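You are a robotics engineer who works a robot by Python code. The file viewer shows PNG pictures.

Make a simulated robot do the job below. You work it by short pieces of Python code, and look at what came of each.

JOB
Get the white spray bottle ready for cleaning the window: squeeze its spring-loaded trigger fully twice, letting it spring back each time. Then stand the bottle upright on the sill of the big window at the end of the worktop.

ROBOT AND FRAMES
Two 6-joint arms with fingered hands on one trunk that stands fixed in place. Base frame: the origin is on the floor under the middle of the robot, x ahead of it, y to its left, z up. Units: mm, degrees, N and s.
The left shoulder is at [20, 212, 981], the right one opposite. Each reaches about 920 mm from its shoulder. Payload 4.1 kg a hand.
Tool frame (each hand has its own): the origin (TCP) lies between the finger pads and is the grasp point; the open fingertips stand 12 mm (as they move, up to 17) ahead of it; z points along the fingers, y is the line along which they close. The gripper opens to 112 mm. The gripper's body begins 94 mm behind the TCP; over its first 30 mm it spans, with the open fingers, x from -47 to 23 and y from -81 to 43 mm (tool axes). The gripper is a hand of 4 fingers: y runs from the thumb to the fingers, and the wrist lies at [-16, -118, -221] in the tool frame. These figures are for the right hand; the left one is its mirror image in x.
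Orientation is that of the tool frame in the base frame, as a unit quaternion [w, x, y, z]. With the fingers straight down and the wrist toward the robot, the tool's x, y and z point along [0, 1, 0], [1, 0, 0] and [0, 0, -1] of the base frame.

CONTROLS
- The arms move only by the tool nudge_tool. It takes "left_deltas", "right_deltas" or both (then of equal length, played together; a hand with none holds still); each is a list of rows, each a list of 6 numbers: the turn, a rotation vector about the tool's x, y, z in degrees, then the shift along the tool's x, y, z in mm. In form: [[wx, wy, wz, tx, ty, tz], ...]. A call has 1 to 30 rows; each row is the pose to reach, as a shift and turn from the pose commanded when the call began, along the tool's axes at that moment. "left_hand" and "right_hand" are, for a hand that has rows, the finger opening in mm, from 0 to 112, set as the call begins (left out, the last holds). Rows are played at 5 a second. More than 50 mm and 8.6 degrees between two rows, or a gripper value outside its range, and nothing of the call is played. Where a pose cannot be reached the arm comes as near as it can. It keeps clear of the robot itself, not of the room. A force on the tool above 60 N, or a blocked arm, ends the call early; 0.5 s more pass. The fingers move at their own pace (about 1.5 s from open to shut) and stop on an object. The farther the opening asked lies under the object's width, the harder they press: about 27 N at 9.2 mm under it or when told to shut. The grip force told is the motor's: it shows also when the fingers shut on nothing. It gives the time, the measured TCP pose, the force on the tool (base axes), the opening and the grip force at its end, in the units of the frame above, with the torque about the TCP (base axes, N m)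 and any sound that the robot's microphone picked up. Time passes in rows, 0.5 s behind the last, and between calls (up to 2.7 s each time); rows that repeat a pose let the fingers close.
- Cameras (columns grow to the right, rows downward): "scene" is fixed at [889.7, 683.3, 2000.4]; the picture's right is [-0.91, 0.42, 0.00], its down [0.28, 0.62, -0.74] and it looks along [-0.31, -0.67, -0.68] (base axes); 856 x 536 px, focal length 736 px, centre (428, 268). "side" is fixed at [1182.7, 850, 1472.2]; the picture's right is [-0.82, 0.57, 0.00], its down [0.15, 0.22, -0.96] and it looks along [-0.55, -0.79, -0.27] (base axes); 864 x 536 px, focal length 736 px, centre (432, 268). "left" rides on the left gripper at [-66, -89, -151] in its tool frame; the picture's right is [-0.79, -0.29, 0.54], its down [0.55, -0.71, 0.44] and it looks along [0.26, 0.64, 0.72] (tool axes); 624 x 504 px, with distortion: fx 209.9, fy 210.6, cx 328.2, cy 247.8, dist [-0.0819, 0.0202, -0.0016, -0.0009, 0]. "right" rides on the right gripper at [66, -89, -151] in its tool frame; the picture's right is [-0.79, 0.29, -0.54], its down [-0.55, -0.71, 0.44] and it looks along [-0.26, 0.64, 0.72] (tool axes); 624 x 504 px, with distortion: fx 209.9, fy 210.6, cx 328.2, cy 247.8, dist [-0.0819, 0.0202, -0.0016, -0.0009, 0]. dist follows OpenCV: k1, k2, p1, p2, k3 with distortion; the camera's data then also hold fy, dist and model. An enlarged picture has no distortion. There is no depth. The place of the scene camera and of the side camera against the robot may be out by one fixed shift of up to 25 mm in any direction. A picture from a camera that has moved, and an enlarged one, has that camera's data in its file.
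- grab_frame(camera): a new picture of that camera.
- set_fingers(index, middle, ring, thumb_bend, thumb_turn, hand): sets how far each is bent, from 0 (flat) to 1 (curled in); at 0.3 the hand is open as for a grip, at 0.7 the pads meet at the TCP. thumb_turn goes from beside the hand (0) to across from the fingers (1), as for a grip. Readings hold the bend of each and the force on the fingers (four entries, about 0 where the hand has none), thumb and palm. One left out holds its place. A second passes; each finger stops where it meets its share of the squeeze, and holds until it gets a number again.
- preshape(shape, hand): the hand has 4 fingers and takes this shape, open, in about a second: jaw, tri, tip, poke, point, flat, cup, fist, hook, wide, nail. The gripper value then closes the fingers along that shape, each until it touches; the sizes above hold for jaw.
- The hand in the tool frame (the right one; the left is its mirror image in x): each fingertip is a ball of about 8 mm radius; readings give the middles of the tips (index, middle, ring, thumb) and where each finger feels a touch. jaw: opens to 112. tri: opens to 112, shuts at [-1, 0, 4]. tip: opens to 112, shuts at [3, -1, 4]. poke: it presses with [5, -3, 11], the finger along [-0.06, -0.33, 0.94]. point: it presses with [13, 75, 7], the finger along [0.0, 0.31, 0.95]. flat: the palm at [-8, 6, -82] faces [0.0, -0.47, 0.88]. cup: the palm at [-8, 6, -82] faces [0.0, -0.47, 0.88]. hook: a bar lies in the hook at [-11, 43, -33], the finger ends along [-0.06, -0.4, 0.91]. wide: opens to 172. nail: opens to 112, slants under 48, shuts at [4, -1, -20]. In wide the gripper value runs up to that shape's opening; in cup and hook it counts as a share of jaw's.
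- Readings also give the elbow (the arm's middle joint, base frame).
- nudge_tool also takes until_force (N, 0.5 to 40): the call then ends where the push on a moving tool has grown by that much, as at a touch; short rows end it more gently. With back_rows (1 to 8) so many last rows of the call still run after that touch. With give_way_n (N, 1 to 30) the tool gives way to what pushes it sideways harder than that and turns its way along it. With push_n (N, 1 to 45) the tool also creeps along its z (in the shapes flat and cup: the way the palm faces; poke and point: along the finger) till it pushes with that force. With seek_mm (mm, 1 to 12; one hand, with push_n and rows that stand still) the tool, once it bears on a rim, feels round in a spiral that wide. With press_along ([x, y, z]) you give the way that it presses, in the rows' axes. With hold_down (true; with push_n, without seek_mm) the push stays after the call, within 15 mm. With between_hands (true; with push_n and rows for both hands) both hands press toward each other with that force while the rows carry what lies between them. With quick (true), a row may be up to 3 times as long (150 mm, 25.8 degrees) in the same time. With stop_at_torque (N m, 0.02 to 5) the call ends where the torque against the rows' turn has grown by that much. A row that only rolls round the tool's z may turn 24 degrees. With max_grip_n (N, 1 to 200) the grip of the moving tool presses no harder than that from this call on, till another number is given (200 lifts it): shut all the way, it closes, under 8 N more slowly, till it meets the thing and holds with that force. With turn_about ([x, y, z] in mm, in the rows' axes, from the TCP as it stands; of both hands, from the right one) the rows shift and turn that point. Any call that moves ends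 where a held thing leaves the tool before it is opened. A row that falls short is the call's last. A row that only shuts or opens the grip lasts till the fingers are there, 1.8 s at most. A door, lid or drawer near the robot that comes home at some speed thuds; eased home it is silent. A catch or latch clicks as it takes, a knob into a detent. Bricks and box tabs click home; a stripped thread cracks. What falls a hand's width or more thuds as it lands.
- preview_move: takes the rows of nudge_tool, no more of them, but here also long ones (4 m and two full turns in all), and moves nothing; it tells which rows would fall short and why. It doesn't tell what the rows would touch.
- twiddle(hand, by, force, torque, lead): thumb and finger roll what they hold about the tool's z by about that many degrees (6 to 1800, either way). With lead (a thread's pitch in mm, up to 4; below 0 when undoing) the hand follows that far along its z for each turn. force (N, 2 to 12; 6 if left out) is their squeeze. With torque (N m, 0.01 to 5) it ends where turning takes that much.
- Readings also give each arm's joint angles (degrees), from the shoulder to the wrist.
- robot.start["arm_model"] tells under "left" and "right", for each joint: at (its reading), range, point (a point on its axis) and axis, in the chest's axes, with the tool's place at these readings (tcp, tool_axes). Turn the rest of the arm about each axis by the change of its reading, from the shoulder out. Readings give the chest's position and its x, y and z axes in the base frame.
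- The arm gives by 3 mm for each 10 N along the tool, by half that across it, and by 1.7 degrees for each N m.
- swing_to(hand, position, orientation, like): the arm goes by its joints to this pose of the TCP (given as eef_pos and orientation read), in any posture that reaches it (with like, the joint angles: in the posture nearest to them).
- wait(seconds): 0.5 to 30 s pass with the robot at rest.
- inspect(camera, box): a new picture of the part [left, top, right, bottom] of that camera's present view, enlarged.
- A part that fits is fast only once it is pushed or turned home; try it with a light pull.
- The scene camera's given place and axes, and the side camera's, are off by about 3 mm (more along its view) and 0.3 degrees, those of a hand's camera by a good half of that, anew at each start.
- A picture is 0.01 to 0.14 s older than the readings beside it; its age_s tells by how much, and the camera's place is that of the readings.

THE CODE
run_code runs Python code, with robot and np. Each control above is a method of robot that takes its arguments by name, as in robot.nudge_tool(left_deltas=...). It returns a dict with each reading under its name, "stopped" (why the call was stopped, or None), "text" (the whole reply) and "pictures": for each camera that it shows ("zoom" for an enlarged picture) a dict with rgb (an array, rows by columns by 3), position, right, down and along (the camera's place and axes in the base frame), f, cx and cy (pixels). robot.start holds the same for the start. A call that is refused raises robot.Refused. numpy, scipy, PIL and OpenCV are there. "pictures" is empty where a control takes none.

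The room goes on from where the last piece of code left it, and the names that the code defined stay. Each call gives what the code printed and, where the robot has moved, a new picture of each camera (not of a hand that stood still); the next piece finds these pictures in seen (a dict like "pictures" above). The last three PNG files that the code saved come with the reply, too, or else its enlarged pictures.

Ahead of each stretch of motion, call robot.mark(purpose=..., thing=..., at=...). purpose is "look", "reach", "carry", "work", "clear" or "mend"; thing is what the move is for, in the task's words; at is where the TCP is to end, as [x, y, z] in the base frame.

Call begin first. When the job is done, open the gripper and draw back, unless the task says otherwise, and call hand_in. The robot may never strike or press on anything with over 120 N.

Request:
begin()

```text
The code runs in /workdir/runs/start0.
t: 0.0
left_eef_pos: [313.8, 72.6, 1299.1]
left_orientation: [0.0, 0.756, 0.655, 0.0]
left_ft_force: [-0.9, 0.5, -0.2]
left_ft_torque: [-0.01, -0.01, 0.0]
left_gripper_width: 111.2
left_grasp_force: 0.2
left_shape: jaw
left_bend: [0.3, 0.3, 0.3, 0.3, 0.97]
left_finger forces: [0.0, 0.0, 0.1, 0.0, 0.1, 0.1]
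left_fingertips: [[-11.5, 63.8, 3.9], [11.0, 64.1, 3.3], [34.4, 63.1, 0.7], [-0.3, -64.1, 1.3]]
left_joint angles: [-66.4, 3.9, 0.0, 80.6, -38.6, 90.8, 49.4]
left_elbow: [43.7, 283.8, 1344.5]
right_eef_pos: [334.5, -205.8, 1298.7]
right_orientation: [-0.001, 0.755, 0.655, 0.0]
right_ft_force: [-0.1, -1.1, -0.1]
right_ft_torque: [-0.01, -0.02, -0.01]
right_gripper_width: 111.3
right_grasp_force: 0.1
right_shape: jaw
right_bend: [0.3, 0.3, 0.3, 0.3, 0.97]
right_finger forces: [0.0, 0.0, 0.1, 0.1, 0.0, 0.0]
right_fingertips: [[11.8, 63.0, 3.5], [-11.1, 63.7, 3.3], [-34.5, 63.9, -0.5], [-0.1, -63.8, 1.9]]
right_joint angles: [-54.0, -4.3, 0.0, 83.6, -43.7, 94.0, 49.4]
right_elbow: [26.1, -332.8, 1332.3]
chest position: [-0.5, -0.6, 981.2]
chest axes: [[1.0, 0.0, 0.0], [0.0, 1.0, 0.0], [0.0, 0.0, 1.0]]
at 0 s; pictures: scene, right, left, side
```

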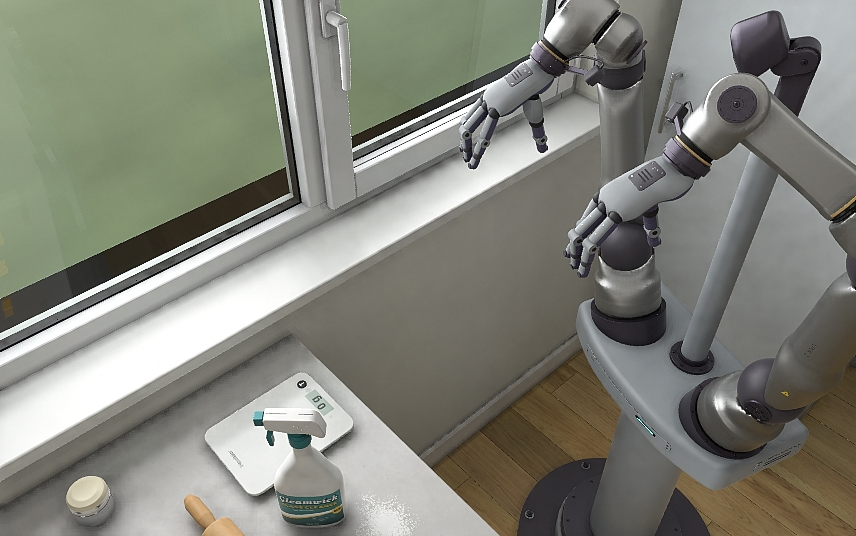

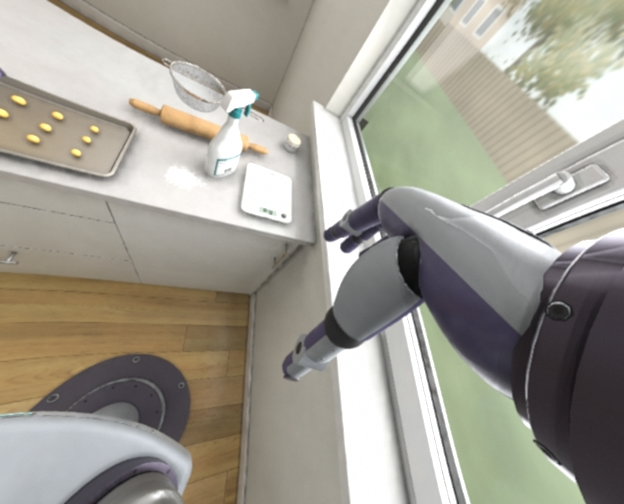

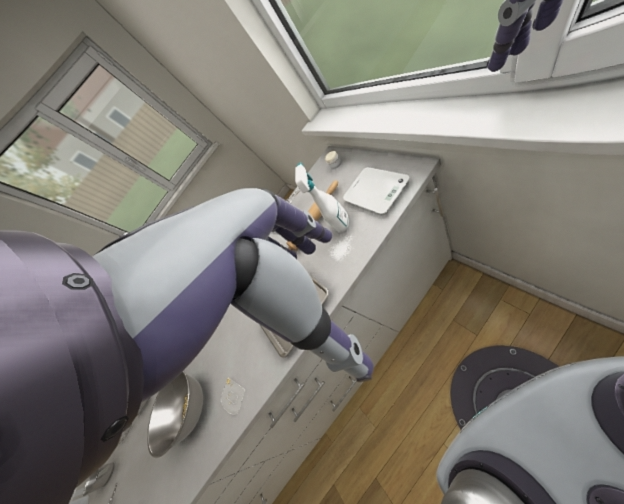

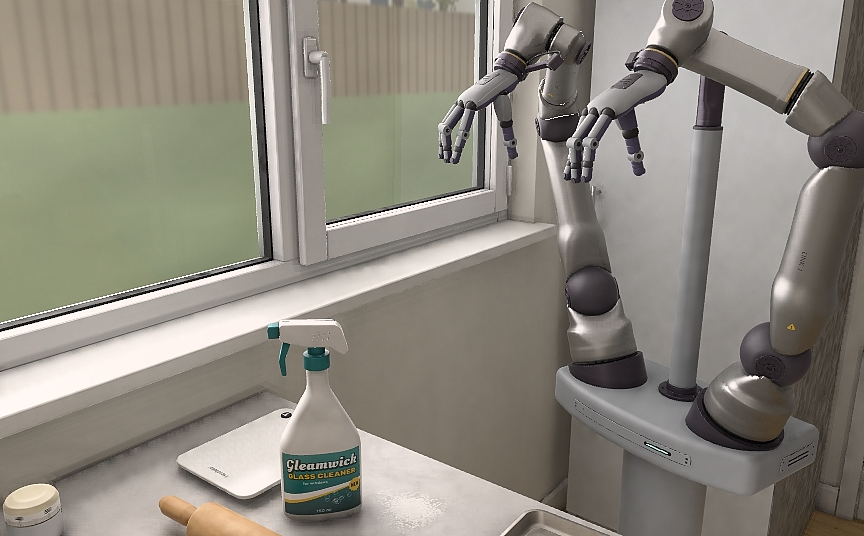

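```python
import json
print(robot.start.keys())
print(json.dumps(robot.start['arm_model'],default=lambda o:np.array(o).tolist()))
for k,p in robot.start['pictures'].items():
    print(k,{a:b for a,b in p.items() if a!='rgb'})
from PIL import Image
z1=robot.inspect(camera='side',box=[240,300,400,536])
z2=robot.inspect(camera='scene',box=[230,385,380,536])
z3=robot.inspect(camera='right',box=[180,70,300,190])
for z in (z1,z2,z3):
    p=z['pictures']['zoom'];print(p['rgb'].shape,{a:b for a,b in p.items() if a!='rgb'})
```

```text
dict_keys(['stopped', 'text', 't', 'left_eef_pos', 'left_orientation', 'left_ft_force', 'left_ft_torque', 'left_gripper_width', 'left_grasp_force', 'left_shape', 'left_bend', 'left_finger forces', 'left_fingertips', 'left_joint angles', 'left_elbow', 'right_eef_pos', 'right_orientation', 'right_ft_force', 'right_ft_torque', 'right_gripper_width', 'right_grasp_force', 'right_shape', 'right_bend', 'right_finger forces', 'right_fingertips', 'right_joint angles', 'right_elbow', 'chest position', 'chest axes', 'pictures', 'arm_model'])
{"left": {"at": [-66.45, 3.93, 0.0, 80.56, -38.6, 90.83, 49.41], "range": [[-129.0, 129.0], [-84.0, 118.0], [0.0, 0.0], [2.0, 147.0], [-164.0, 164.0], [-115.0, 115.0], [-172.0, 172.0]], "point": [[20.0, 156.6, -151.4], [20.0, 211.9, 0.0], [23.1, 243.5, 107.1], [44.7, 285.2, 365.9], [79.0, 226.6, 435.0], [198.3, 104.1, 540.6], [240.0, 98.1, 484.7]], "axis": [[0.0, 0.3429, 0.9394], [0.9167, 0.3754, -0.137], [0.0, 0.0, 0.0], [0.9167, 0.3754, -0.137], [-0.3978, 0.8242, -0.403], [0.6925, 0.5579, 0.4575], [-0.596, 0.0852, 0.7984]], "slides": [false, false, false, false, false, false, false], "tcp": [313.1, 71.1, 319.2], "tool_axes": [[0.1419, 0.9899, 0.0004], [0.9899, -0.1419, 0.0003], [0.0004, 0.0003, -1.0]]}, "right": {"at":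 [-53.97, -4.28, 0.0, 83.61, -43.74, 94.0, 49.41], "range": [[-129.0, 129.0], [-84.0, 118.0], [0.0, 0.0], [2.0, 147.0], [-164.0, 164.0], [-115.0, 115.0], [-172.0, 172.0]], "point": [[20.0, -156.6, -151.4], [20.0, -211.9, 0.0], [15.1, -256.4, 102.3], [25.0, -333.7, 353.6], [72.9, -289.7, 425.4], [215.2, -204.9, 539.2], [256.9, -210.8, 483.3]], "axis": [[0.0, 0.3429, -0.9394], [-0.8087, 0.5525, 0.2017], [0.0, 0.0, 0.0], [-0.8087, 0.5525, 0.2017], [0.578, 0.6831, 0.4464], [-0.5091, 0.7294, -0.457], [0.5959, -0.0845, -0.7986]], "slides": [false, false, false, false, false, false, false], "tcp": [334.5, -205.1, 317.8], "tool_axes": [[0.1405, 0.9901, 0.0001], [0.9901, -0.1405, 0.0], [0.0, 0.0001, -1.0]]}}
scene {'position': array([ 889.7,  683.3, 2000.4]), 'right': array([-0.9095,  0.4156,  0.    ]), 'down': array([ 0.2814,  0.6157, -0.736 ]), 'along': array([-0.3059, -0.6694, -0.677 ]), 'f': 736.3, 'cx': 428.0, 'cy': 268.0, 'age_s': 0.087}
right {'position': array([ 255.1, -127.3, 1449. ]), 'right': array([ 0.1717, -0.8253,  0.5379]), 'down': array([-0.7817, -0.4464, -0.4356]), 'along': array([ 0.5996, -0.3458, -0.7218]), 'f': 209.9, 'cx': 328.2, 'cy': 247.8, 'fy': 210.6, 'dist': array([-0.0819,  0.0202, -0.0016, -0.0009,  0.    ]), 'model': 'radial', 'age_s': 0.045}
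left {'position': array([ 215.4,   18.7, 1450.2]), 'right': array([-0.3966, -0.7434, -0.5385]), 'down': array([-0.6246,  0.6485, -0.4352]), 'along': array([ 0.6727,  0.1637, -0.7216]), 'f': 209.9, 'cx': 328.2, 'cy': 247.8, 'fy': 210.6, 'dist': array([-0.0819,  0.0202, -0.0016, -0.0009,  0.    ]), 'model': 'radial', 'age_s': 0.032}
side {'position': array([1182.7,  850. , 1472.2]), 'right': array([-0.8232,  0.5677,  0.    ]), 'down': array([ 0.1528,  0.2216, -0.9631]), 'along': array([-0.5467, -0.7929, -0.2691]), 'f': 736.3, 'cx': 432.0, 'cy': 268.0, 'age_s': 0.093}
(536, 864, 3) {'position': array([1182.7,  850. , 1472.2]), 'right': array([-0.8232,  0.5677,  0.    ]), 'down': array([ 0.1528,  0.2216, -0.9631]), 'along': array([-0.5467, -0.7929, -0.2691]), 'f': 1672.3, 'cx': 686.4, 'cy': -72.7, 'age_s': 0.093}
(536, 856, 3) {'position': array([ 889.7,  683.3, 2000.4]), 'right': array([-0.9095,  0.4156,  0.    ]), 'down': array([ 0.2814,  0.6157, -0.736 ]), 'along': array([-0.3059, -0.6694, -0.677 ]), 'f': 2613.7, 'cx': 864.6, 'cy': -415.3, 'age_s': 0.087}
(503, 624, 3) {'position': array([ 255.1, -127.3, 1449. ]), 'right': array([ 0.1717, -0.8253,  0.5379]), 'down': array([-0.7817, -0.4464, -0.4356]), 'along': array([ 0.5996, -0.3458, -0.7218]), 'f': 798.0, 'cx': 668.4, 'cy': 723.1, 'age_s': 0.045}
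at 0 s; pictures: 002_zoom.png, 003_zoom.png, 004_zoom.png
```

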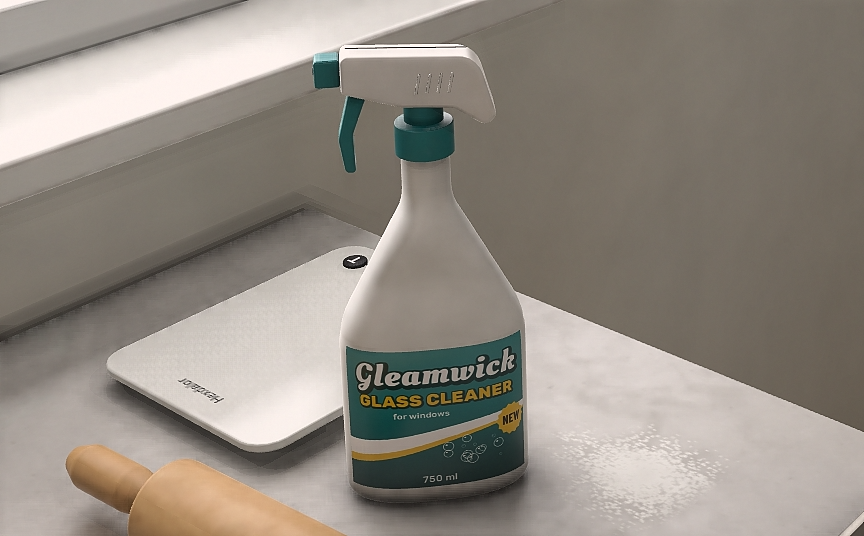

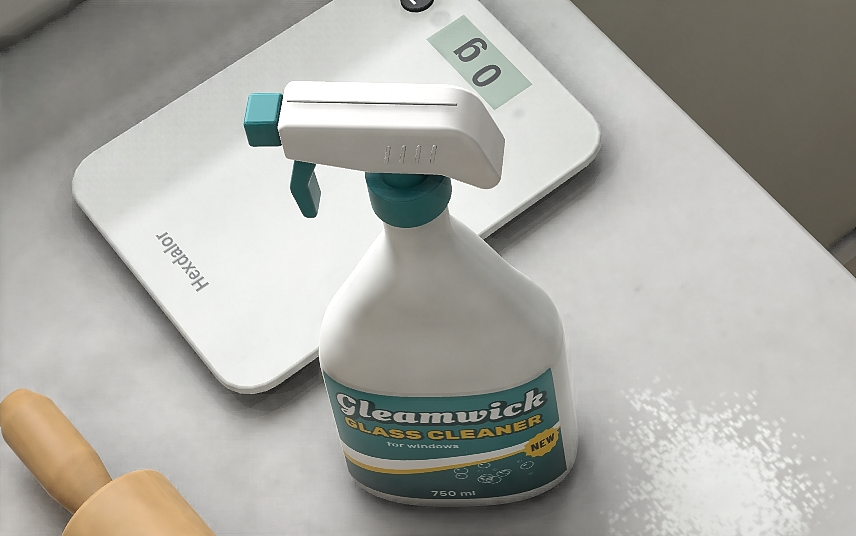

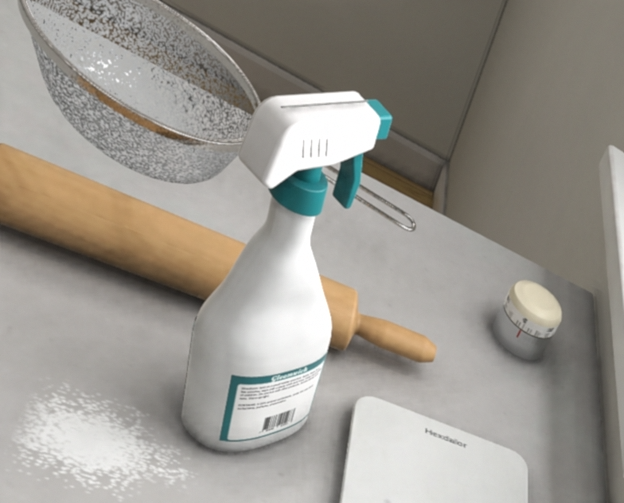

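```python
Z={}
Z['side0']=z1['pictures']['zoom'];Z['scene0']=z2['pictures']['zoom'];Z['right0']=z3['pictures']['zoom']
Z['side1']=robot.inspect(camera='side',box=[250,308,370,388])['pictures']['zoom']
Z['scene1']=robot.inspect(camera='scene',box=[235,392,345,462])['pictures']['zoom']
Z['left1']=robot.inspect(camera='left',box=[270,150,370,240])['pictures']['zoom']
S=robot.start['pictures']
import cv2
def ray(p,u,v):
    if 'dist' in p and p.get('dist') is not None:
        K=np.array([[p['f'],0,p['cx']],[0,p['fy'],p['cy']],[0,0,1]])
        x,y=cv2.undistortPoints(np.array([[[u,v]]],float),K,np.array(p['dist'],float))[0,0]
    else:
        x=(u-p['cx'])/p['f'];y=(v-p['cy'])/p['f']
    d=np.array(p['along'])+x*np.array(p['right'])+y*np.array(p['down'])
    return np.array(p['position'],float),d/np.linalg.norm(d)
def tri(*obs):
    A=np.zeros((3,3));b=np.zeros(3);R=[]
    for p,u,v in obs:
        o,d=ray(p,u,v);M=np.eye(3)-np.outer(d,d);A+=M;b+=M@o;R.append((o,M))
    X=np.linalg.solve(A,b)
    return X.round(1),[round(float(np.linalg.norm(M@(X-o))),1) for o,M in R]
def onz(p,u,v,z):
    o,d=ray(p,u,v);return (o+d*(z-o[2])/d[2]).round(1)
def proj(p,X):
    X=np.atleast_2d(np.array(X,float))-np.array(p['position'])
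    c=np.c_[X@np.array(p['right']),X@np.array(p['down']),X@np.array(p['along'])]
    if 'dist' in p and p.get('dist') is not None:
        K=np.array([[p['f'],0,p['cx']],[0,p['fy'],p['cy']],[0,0,1]])
        return cv2.projectPoints(c,np.zeros(3),np.zeros(3),K,np.array(p['dist'],float))[0][:,0]
    return np.c_[p['cx']+p['f']*c[:,0]/c[:,2],p['cy']+p['f']*c[:,1]/c[:,2]]
```

```text
at 0 s; pictures: 005_zoom.png, 006_zoom.png, 007_zoom.png
```

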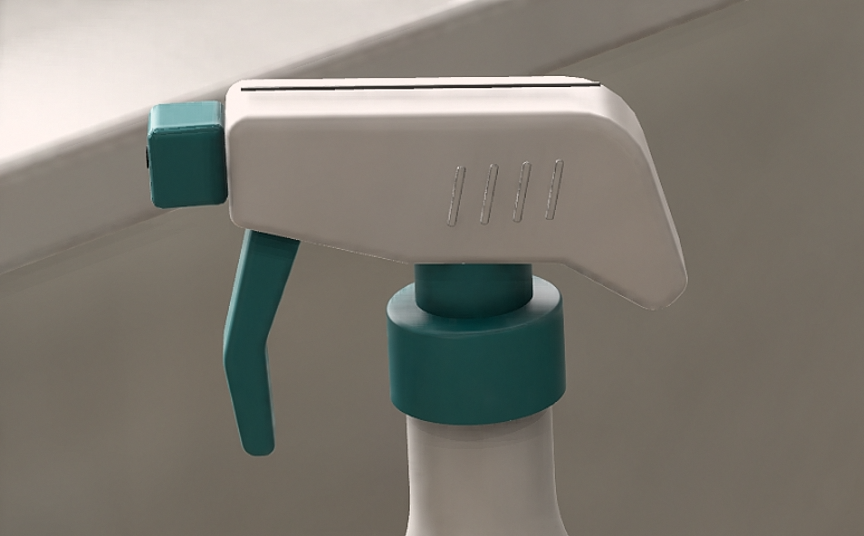

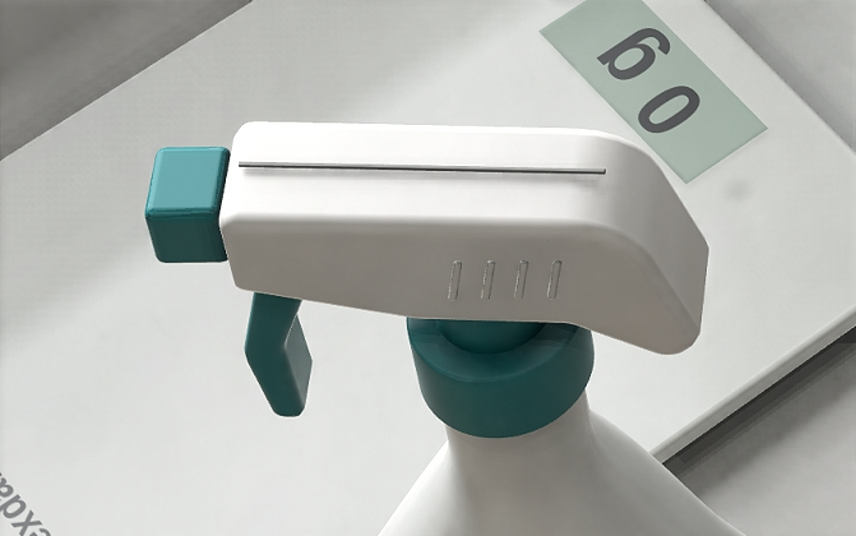

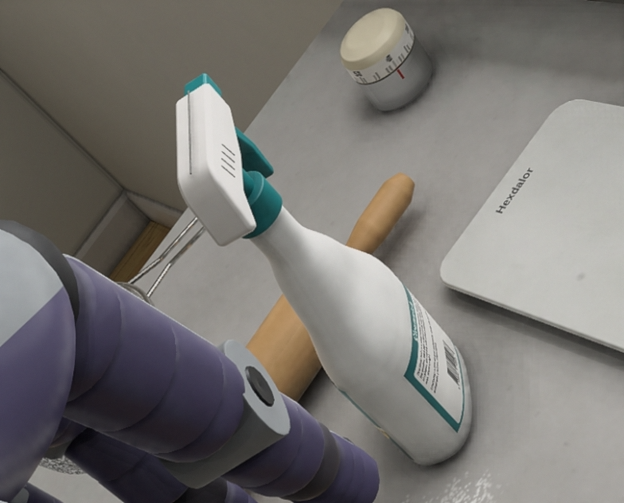

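```python
Z['right1']=robot.inspect(camera='right',box=[215,80,270,130])['pictures']['zoom']
Z['left2']=robot.inspect(camera='left',box=[285,156,330,201])['pictures']['zoom']
print('seam front', tri((Z['side1'],241,89),(Z['scene1'],239,164)), tri((Z['right0'],364,100),(Z['left1'],189,93)))
print('seam back', tri((Z['side1'],601,85),(Z['scene1'],606,171.5)), tri((Z['right0'],281,106),(Z['left1'],190.5,174)))
print('trig tip', tri((Z['side1'],259,453),(Z['scene1'],290,412)))
```

```text
seam front (array([ 841.3,   26.7, 1158.6]), [2.6, 2.6]) (array([ 821. ,   29.7, 1158.2]), [0.6, 0.6])
seam back (array([ 780.4,   53.5, 1155. ]), [2.3, 2.3]) (array([ 767.6,   55.7, 1152.8]), [0.6, 0.6])
trig tip (array([ 843.5,   30.8, 1086.8]), [2.7, 2.7])
at 0 s; pictures: 008_zoom.png, 009_zoom.png
```

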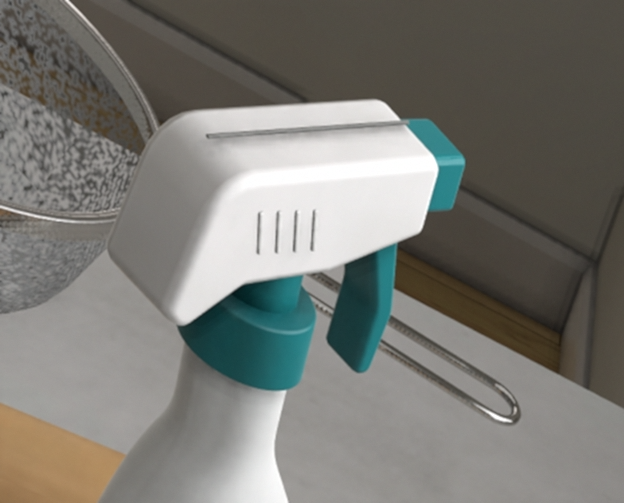

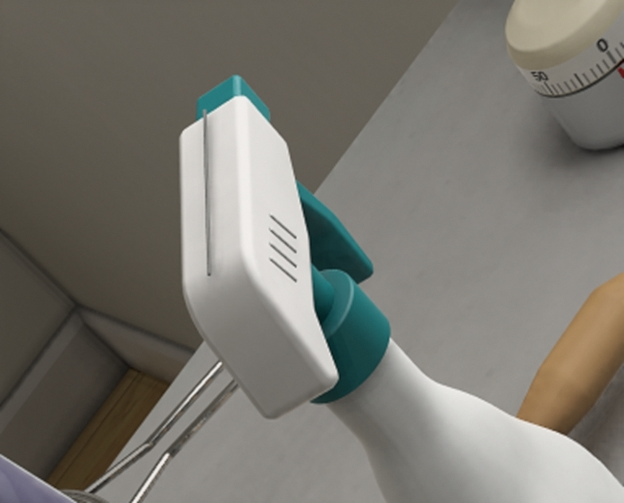

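```python
from scipy.spatial.transform import Rotation as Rot
def q2R(q): return Rot.from_quat([q[1],q[2],q[3],q[0]]).as_matrix()
def R2q(R):
    q=Rot.from_matrix(R).as_quat();return [q[3],q[0],q[1],q[2]]
print('seam front', tri((Z['right1'],409,122.5),(Z['left2'],205,111)))
print('seam back', tri((Z['right1'],207,136),(Z['left2'],209.5,275)))
st=robot.start
tips={}
for h in ('left','right'):
    R=q2R(st[h+'_orientation']);tips[h]=np.array(st[h+'_eef_pos'])+np.array(st[h+'_fingertips'])@R.T
    print(h,tips[h].round(1))
Z['sideH']=robot.inspect(camera='side',box=[425,90,665,200])['pictures']['zoom']
Z['sceneH']=robot.inspect(camera='scene',box=[440,110,680,290])['pictures']['zoom']
from PIL import ImageDraw
for k in ('sideH','sceneH'):
    im=Image.fromarray(Z[k]['rgb']).resize((Z[k]['rgb'].shape[1]*2,Z[k]['rgb'].shape[0]*2),Image.LANCZOS);d=ImageDraw.Draw(im)
    for h in tips:
        for u,v in proj(Z[k],tips[h]):
            d.ellipse([2*u-3,2*v-3,2*u+3,2*v+3],fill=(255,0,0));print(k,h,round(u*2),round(v*2))
    im.save(k+'.png')
```

```text
seam front (array([ 828.5,   29.5, 1155.4]), [0.6, 0.6])
seam back (array([ 767.9,   55.6, 1152.4]), [0.5, 0.5])
left [[ 375.3   52.1 1295.2]
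 [ 378.8   74.4 1295.8]
 [ 381.2   97.7 1298.4]
 [ 250.3   81.4 1297.8]]
right [[ 398.5 -203.  1295.1]
 [ 396.  -225.8 1295.3]
 [ 392.9 -249.  1299.1]
 [ 271.3 -196.9 1296.9]]
sideH left 1051 809
sideH left 1116 821
sideH left 1191 824
sideH left 1556 763
sideH right 243 683
sideH right 197 672
sideH right 154 646
sideH right 651 641
sceneH left 922 882
sceneH left 961 941
sceneH left 1009 997
sceneH left 1423 805
sceneH right 351 349
sceneH right 322 304
sceneH right 296 248
sceneH right 757 248
at 0 s; pictures: sideH.png, sceneH.png
```

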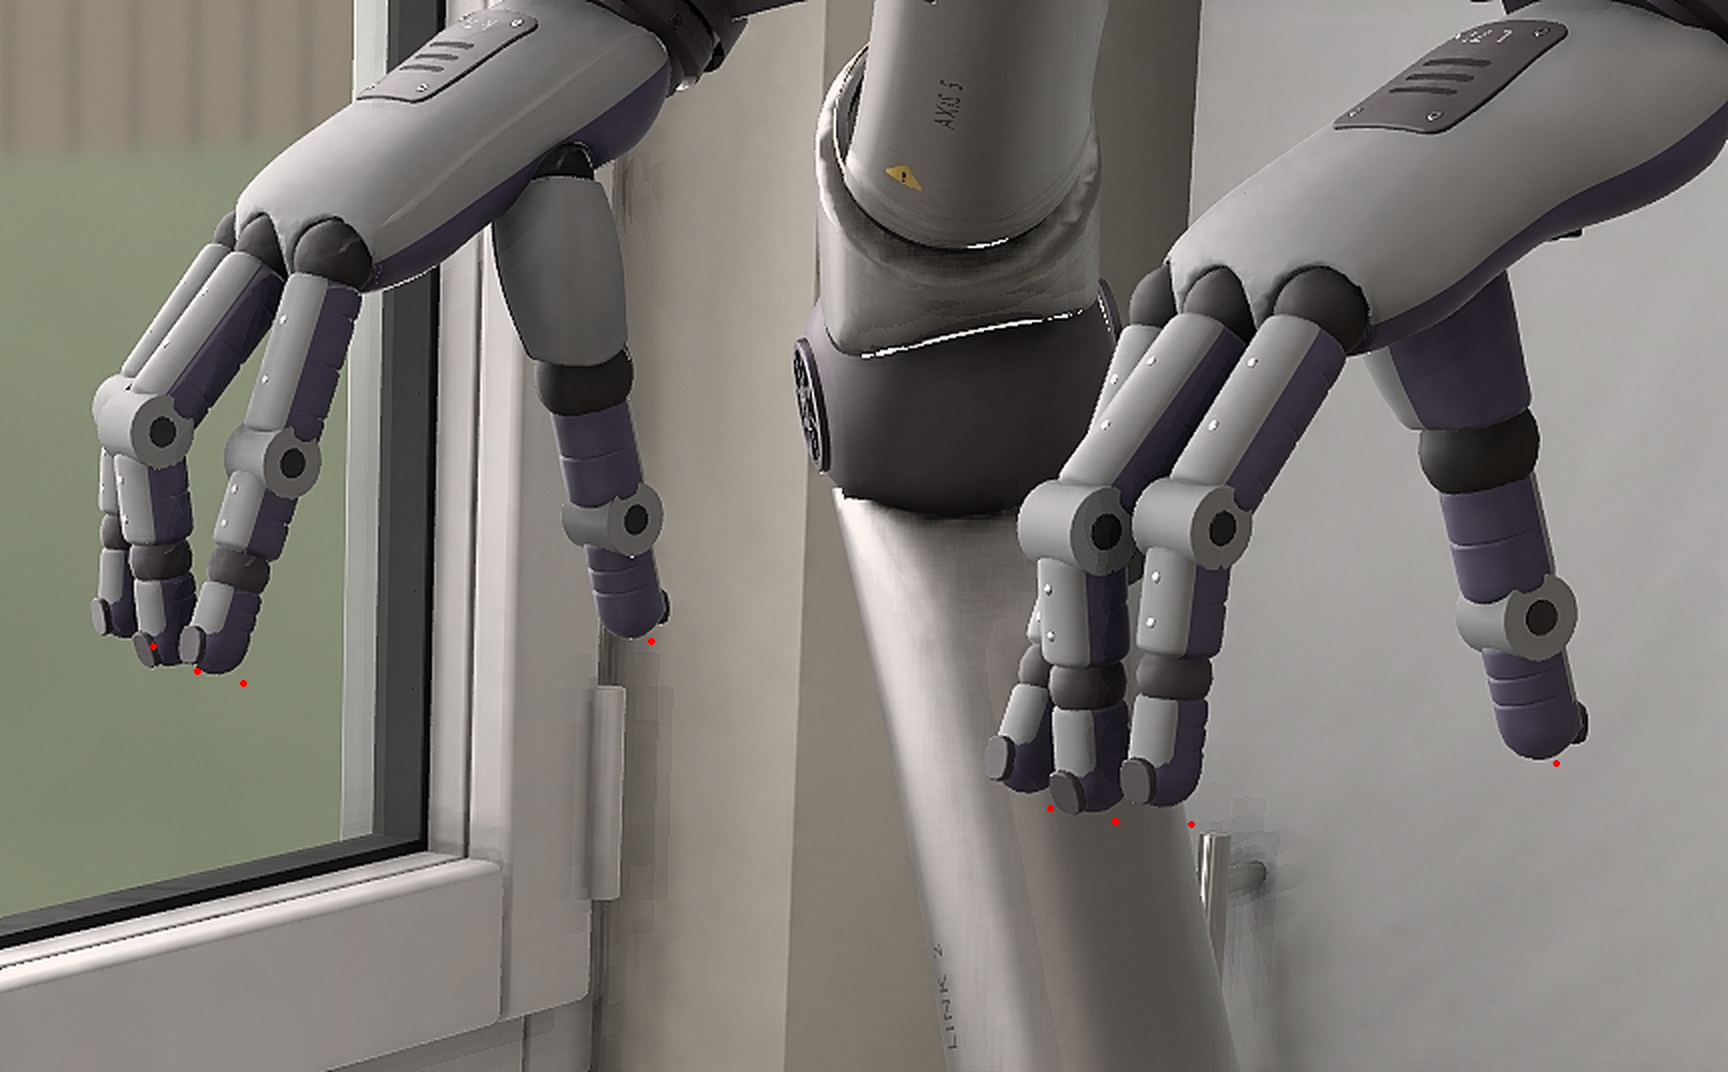

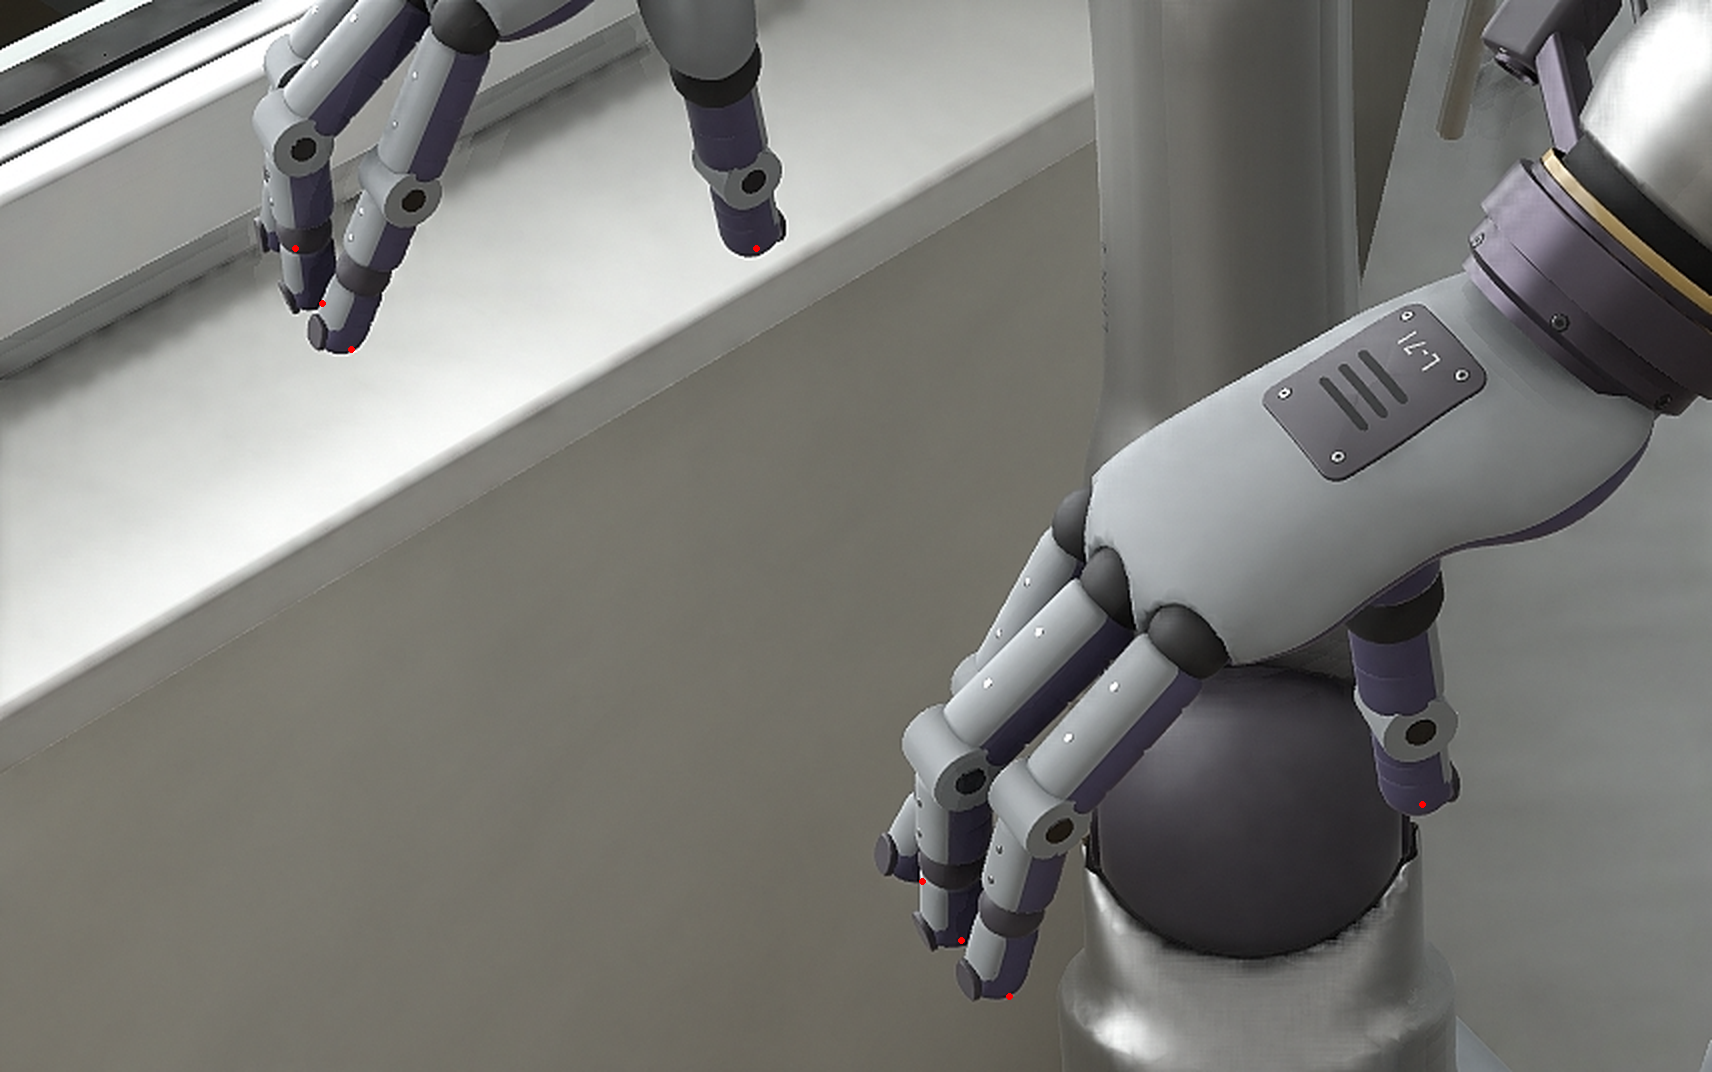

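```python
Z['sceneS']=robot.inspect(camera='scene',box=[190,360,370,505])['pictures']['zoom']
Z['rightS']=robot.inspect(camera='right',box=[230,150,330,250])['pictures']['zoom']
Z['leftS']=robot.inspect(camera='left',box=[335,140,450,225])['pictures']['zoom']
```

```text
at 0 s; pictures: 012_zoom.png, 013_zoom.png, 014_zoom.png
```

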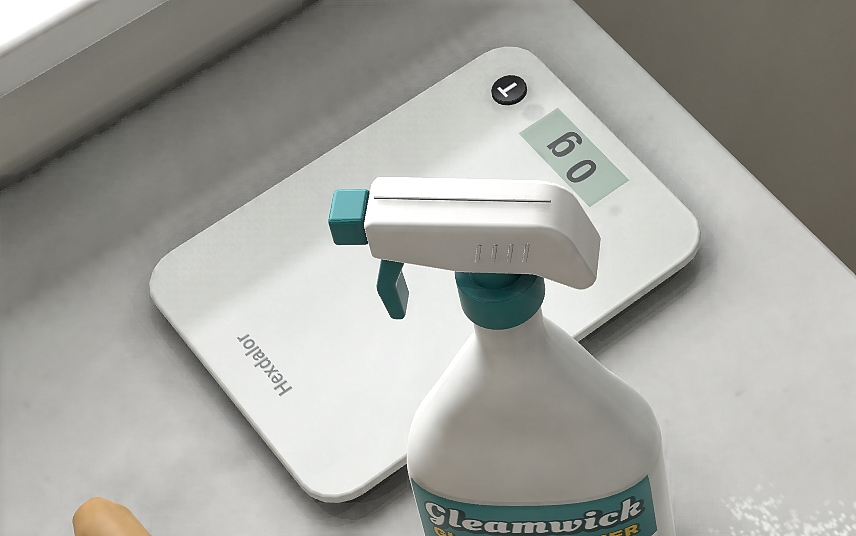

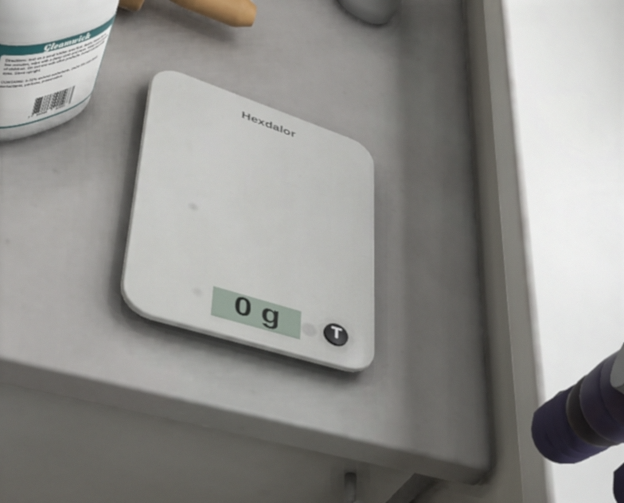

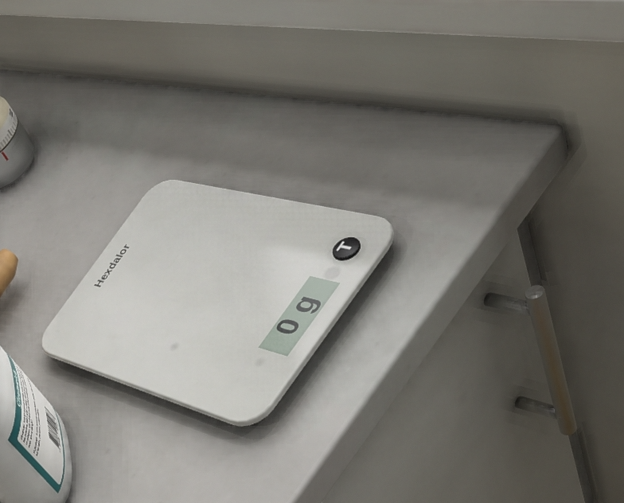

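```python
from scipy.optimize import least_squares
camof=lambda k:[c for c in ('scene','side','left','right') if k.startswith(c)][0]
OB={'sf':[('side1',241,89),('scene1',239,164),('right1',409,122.5),('left2',205,111)],
'sb':[('side1',601,85),('scene1',606,171.5),('right1',207,136),('left2',209.5,275)],
'T':[('sceneS',508.5,88),('rightS',336.5,333),('leftS',347,246.5),('side0',355,260.5)],
'd1':[('sceneS',519.5,135),('rightS',301,312),('leftS',311,276.5)],
'd2':[('sceneS',557.5,108),('rightS',300,339),('leftS',339.5,283)],
'd3':[('sceneS',629,180),('rightS',211,314),('leftS',287,355.5)],
'H':[('sceneS',285,388),('rightS',245,116),('leftS',98.5,283),('side0',218,398)],
}
KN=[('sideH',tips['right'][0],219,645),('sideH',tips['right'][1],170,638),('sideH',tips['right'][3],631,605),('sideH',tips['left'][0],1023,760),('sideH',tips['left'][1],1094,779),('sideH',tips['left'][2],1170,773),('sideH',tips['left'][3],1536,722),
('sceneH',tips['right'][0],343,327),('sceneH',tips['right'][3],749,225),('sceneH',tips['left'][0],906,855),('sceneH',tips['left'][1],950,920),('sceneH',tips['left'][2],998,972),('sceneH',tips['left'][3],1413,780)]
cams=['scene','side','left','right']
def adj(p,dp,dr):
    R=Rot.from_rotvec(np.radians(dr)).as_matrix();q=dict(p)
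    q['position']=np.array(p['position'])+dp
    for a in ('right','down','along'):q[a]=R@np.array(p[a])
    return q
def cal(x,k,p=None):
    c=camof(k);i=cams.index(c);e=x[3+6*i:9+6*i]
    return adj(Z[k] if p is None else p,e[:3]+(x[:3] if i<2 else 0),e[3:])
names=list(OB)
def res(x):
    r=list(x[:3]/15)
    for i in range(4):
        s=1 if i<2 else .6
        r+=list(x[3+6*i:6+6*i]/(2.5*s))+list(x[6+6*i:9+6*i]/(.25*s))
    for j,n in enumerate(names):
        X=x[27+3*j:30+3*j]
        for k,u,v in OB[n]:
            p=cal(x,k);dist=np.linalg.norm(X-p['position'])
            r+=list((proj(p,X)[0]-[u,v])*dist/p['f']/0.5)
    for k,X,u,v in KN:
        p=cal(x,k);dist=np.linalg.norm(X-p['position'])
        r+=list((proj(p,X)[0]-[u/2,v/2])*dist/p['f']/1.3)
    return np.array(r)
x0=np.r_[np.zeros(27),np.concatenate([tri(*[(Z[k],u,v) for k,u,v in OB[n]])[0] for n in names])]
sol=least_squares(res,x0);xc=sol.x
print(xc[:3].round(1));print(xc[3:27].reshape(4,6).round(2));print(dict(zip(names,xc[27:].reshape(-1,3).round(1).tolist())));print(res(xc)[27:].round(1))
C={k:cal(xc,k) for k in Z}
for k in cams:C[k]=cal(xc,k,S[k])
```

```text
[-8.3  0.8 -7.3]
[[ 1.11  1.44  2.52  0.07 -0.21  0.13]
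 [-1.34 -1.42 -2.73  0.01  0.    0.04]
 [ 0.27  0.27  0.28  0.01  0.03  0.03]
 [-0.74 -0.7  -0.39 -0.09 -0.02 -0.06]]
{'sf': [836.5, 30.2, 1151.1], 'sb': [775.8, 56.9, 1147.7], 'T': [742.7, -202.2, 899.5], 'd1': [746.3, -174.4, 896.6], 'd2': [723.7, -181.2, 897.8], 'd3': [705.6, -124.1, 898.1], 'H': [888.4, -79.0, 898.1]}
[ 0.1  0.2 -0.  -0.1 -0.3  0.1 -0.1 -0.4 -0.1 -0.1 -0.1 -0.1 -0.   0.2
 -0.2  0.2  0.2  0.6  0.7  0.9 -0.8  0.2 -0.1 -0.5 -0.4 -0.4 -0.4  0.2
 -0.1  0.   0.2  0.4 -0.2 -0.3  0.4 -0.4 -0.1 -0.1 -0.1  0.1 -0.  -0.
 -0.2 -0.1  0.5 -0.9  0.7  0.4  0.4  0.3 -0.3  0.1  0.3 -0.7 -0.3  0.
  0.5  0.9 -0.5 -0.3 -0.5  1.1  0.1 -0.1 -0.4 -0.5  0.1 -0.3  1.   0.5
 -0.1 -0.6 -0.1  0.1  0.3  0. ]
at 0 s; pictures: none, as the robot has not moved
```

```python
sf,sb=xc[27:30],xc[30:33]
U=np.r_[(sf-sb)[:2],0];U/=np.linalg.norm(U);V=np.cross([0,0,1],U);print(U,np.degrees(np.arctan2(U[1],U[0])))
def onplane(p,u,v,P0,n):
    o,d=ray(p,u,v);return o+d*((np.array(P0)-o)@n)/(d@n)
a=onplane(C['side1'],388,320,sf,V);b=onplane(C['side1'],564,300,sf,V);print(a,b,np.linalg.norm((a-b)[:2]))
N0=(a+b)/2;print('neck axis',N0)
def rect(p,P0,e1,e2,r1,r2,s,step=10,lab=20):
    aa=np.arange(r1[0],r1[1],1/s);bb=np.arange(r2[1],r2[0],-1/s)
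    A,B=np.meshgrid(aa,bb);X=np.array(P0)+A.reshape(-1,1)*np.array(e1)+B.reshape(-1,1)*np.array(e2)
    uv=proj(p,X).astype(np.float32).reshape(A.shape+(2,))
    im=Image.fromarray(cv2.remap(p['rgb'],uv[...,0],uv[...,1],cv2.INTER_CUBIC));d=ImageDraw.Draw(im,'RGBA')
    for t in np.arange(np.ceil(r1[0]/step)*step,r1[1],step):
        d.line([(t-r1[0])*s,0,(t-r1[0])*s,im.size[1]],fill=(255,0,0,110 if t%lab==0 else 45))
        if t%lab==0:d.text(((t-r1[0])*s+2,2),str(int(t)),fill=(0,0,255))
    for t in np.arange(np.ceil(r2[0]/step)*step,r2[1],step):
        d.line([0,(r2[1]-t)*s,im.size[0],(r2[1]-t)*s],fill=(255,0,0,110 if t%lab==0 else 45))
        if t%lab==0:d.text((2,(r2[1]-t)*s+2),str(int(t)),fill=(0,0,255))
    return im
O=np.r_[N0[:2],0]
rect(C['side1'],O,U,[0,0,1],(-60,80),(1060,1165),8).save('a.png')
ims=[rect(C[k],O,U,[0,0,1],(-90,90),(860,1170),3) for k in ('side0','right0','scene0')]
Image.fromarray(np.hstack([np.array(i) for i in ims])).save('b.png')
```

```text
[ 0.91522813 -0.40293606  0.        ] -23.761854441750696
[ 813.98964754   40.09416722 1103.26974716] [ 783.64443947   53.45387296 1104.80751146] 33.15589525291138
neck axis [ 798.8170435    46.77402009 1104.03862931]
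at 0 s; pictures: a.png, b.png
```

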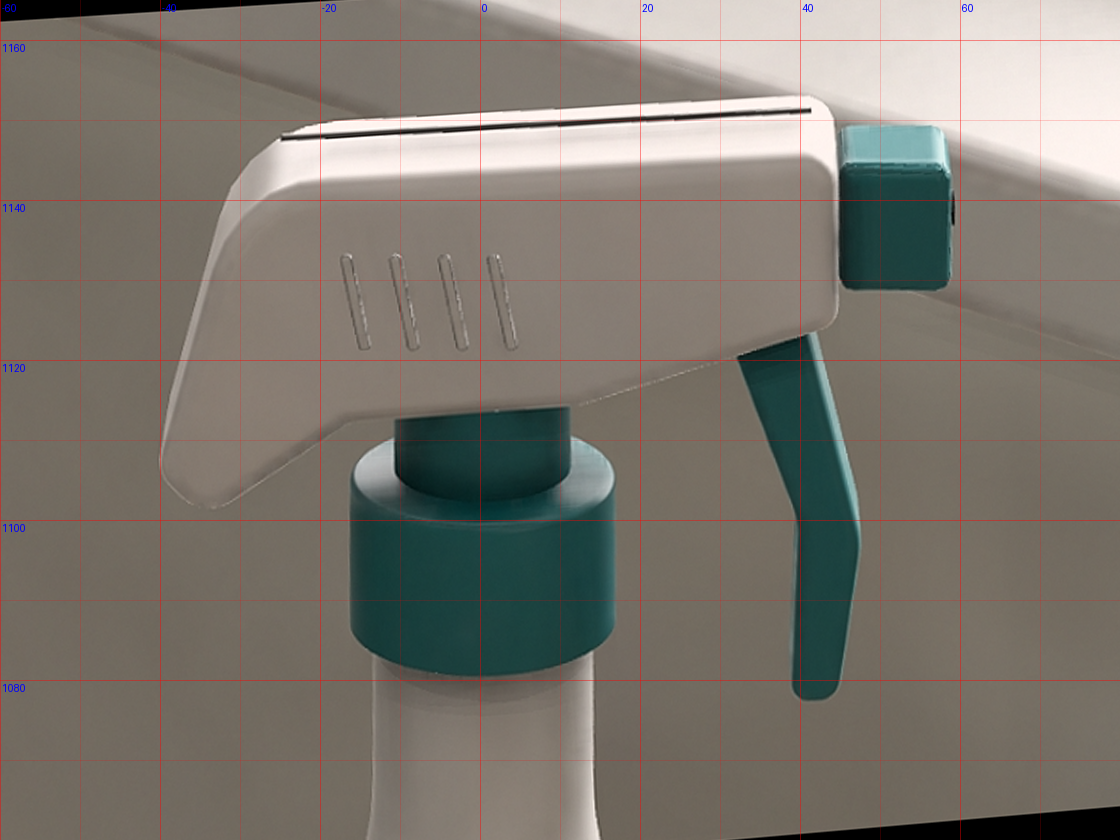

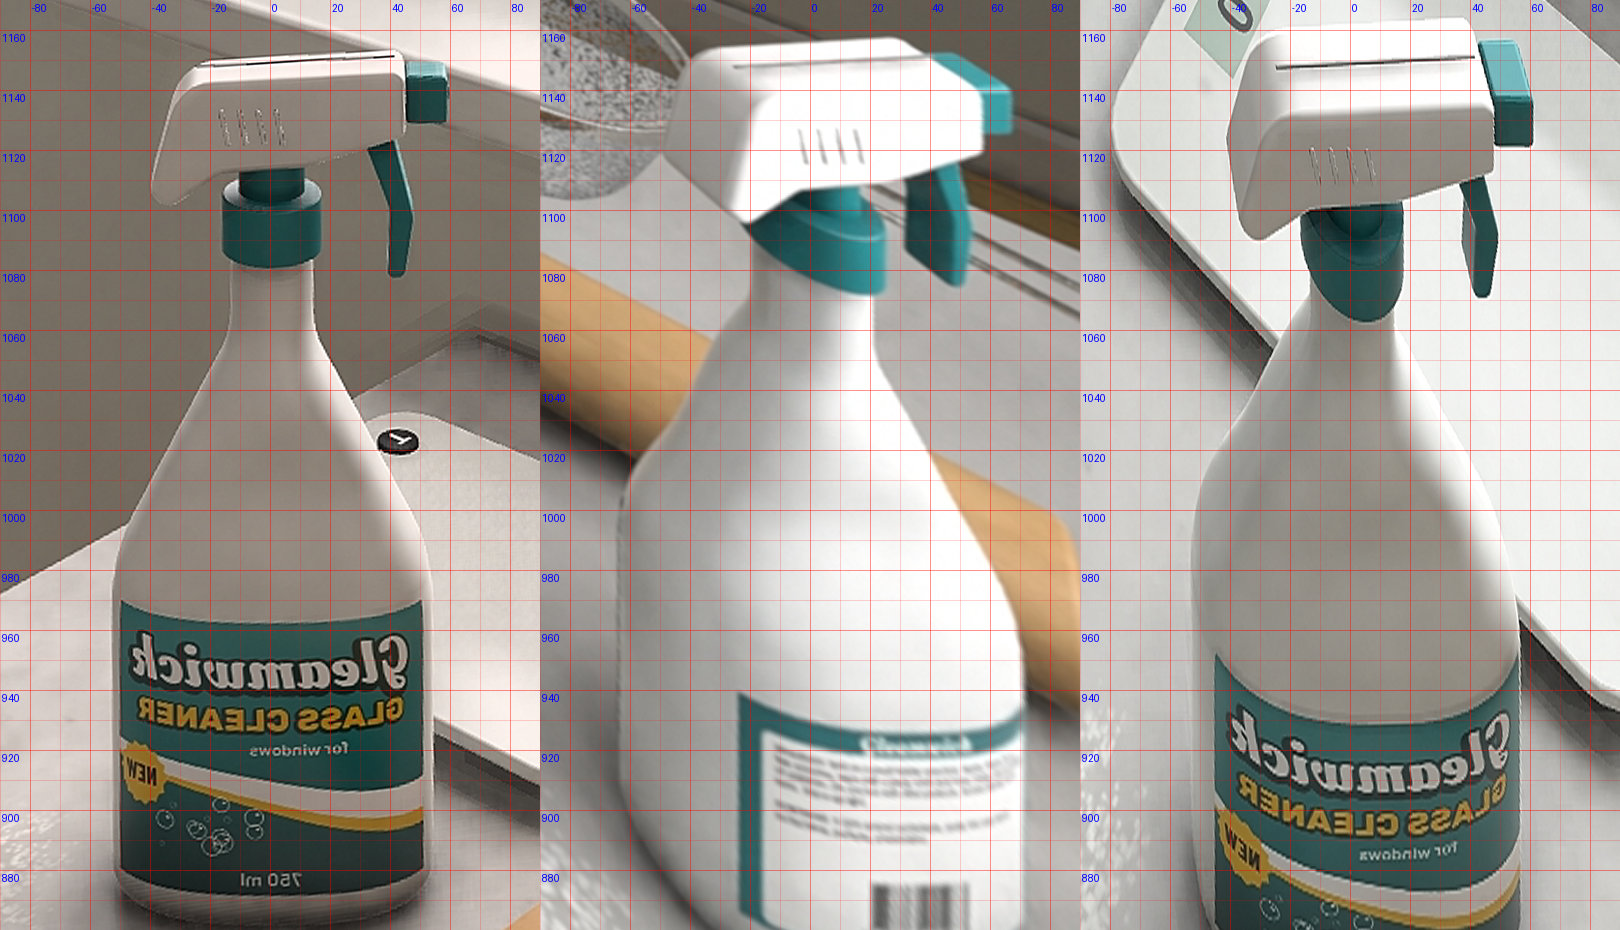

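```python
Z['sideW']=robot.inspect(camera='side',box=[0,180,420,440])['pictures']['zoom']
Z['sceneW']=robot.inspect(camera='scene',box=[0,150,520,476])['pictures']['zoom']
Z['leftW']=robot.inspect(camera='left',box=[280,0,624,200])['pictures']['zoom']
for k in ('sideW','sceneW','leftW'):
    C[k]=cal(xc,k);Image.fromarray(Z[k]['rgb']).resize((Z[k]['rgb'].shape[1]*2,Z[k]['rgb'].shape[0]*2),Image.LANCZOS).save(k+'.png')
```

```text
at 0 s; pictures: sideW.png, sceneW.png, leftW.png
```

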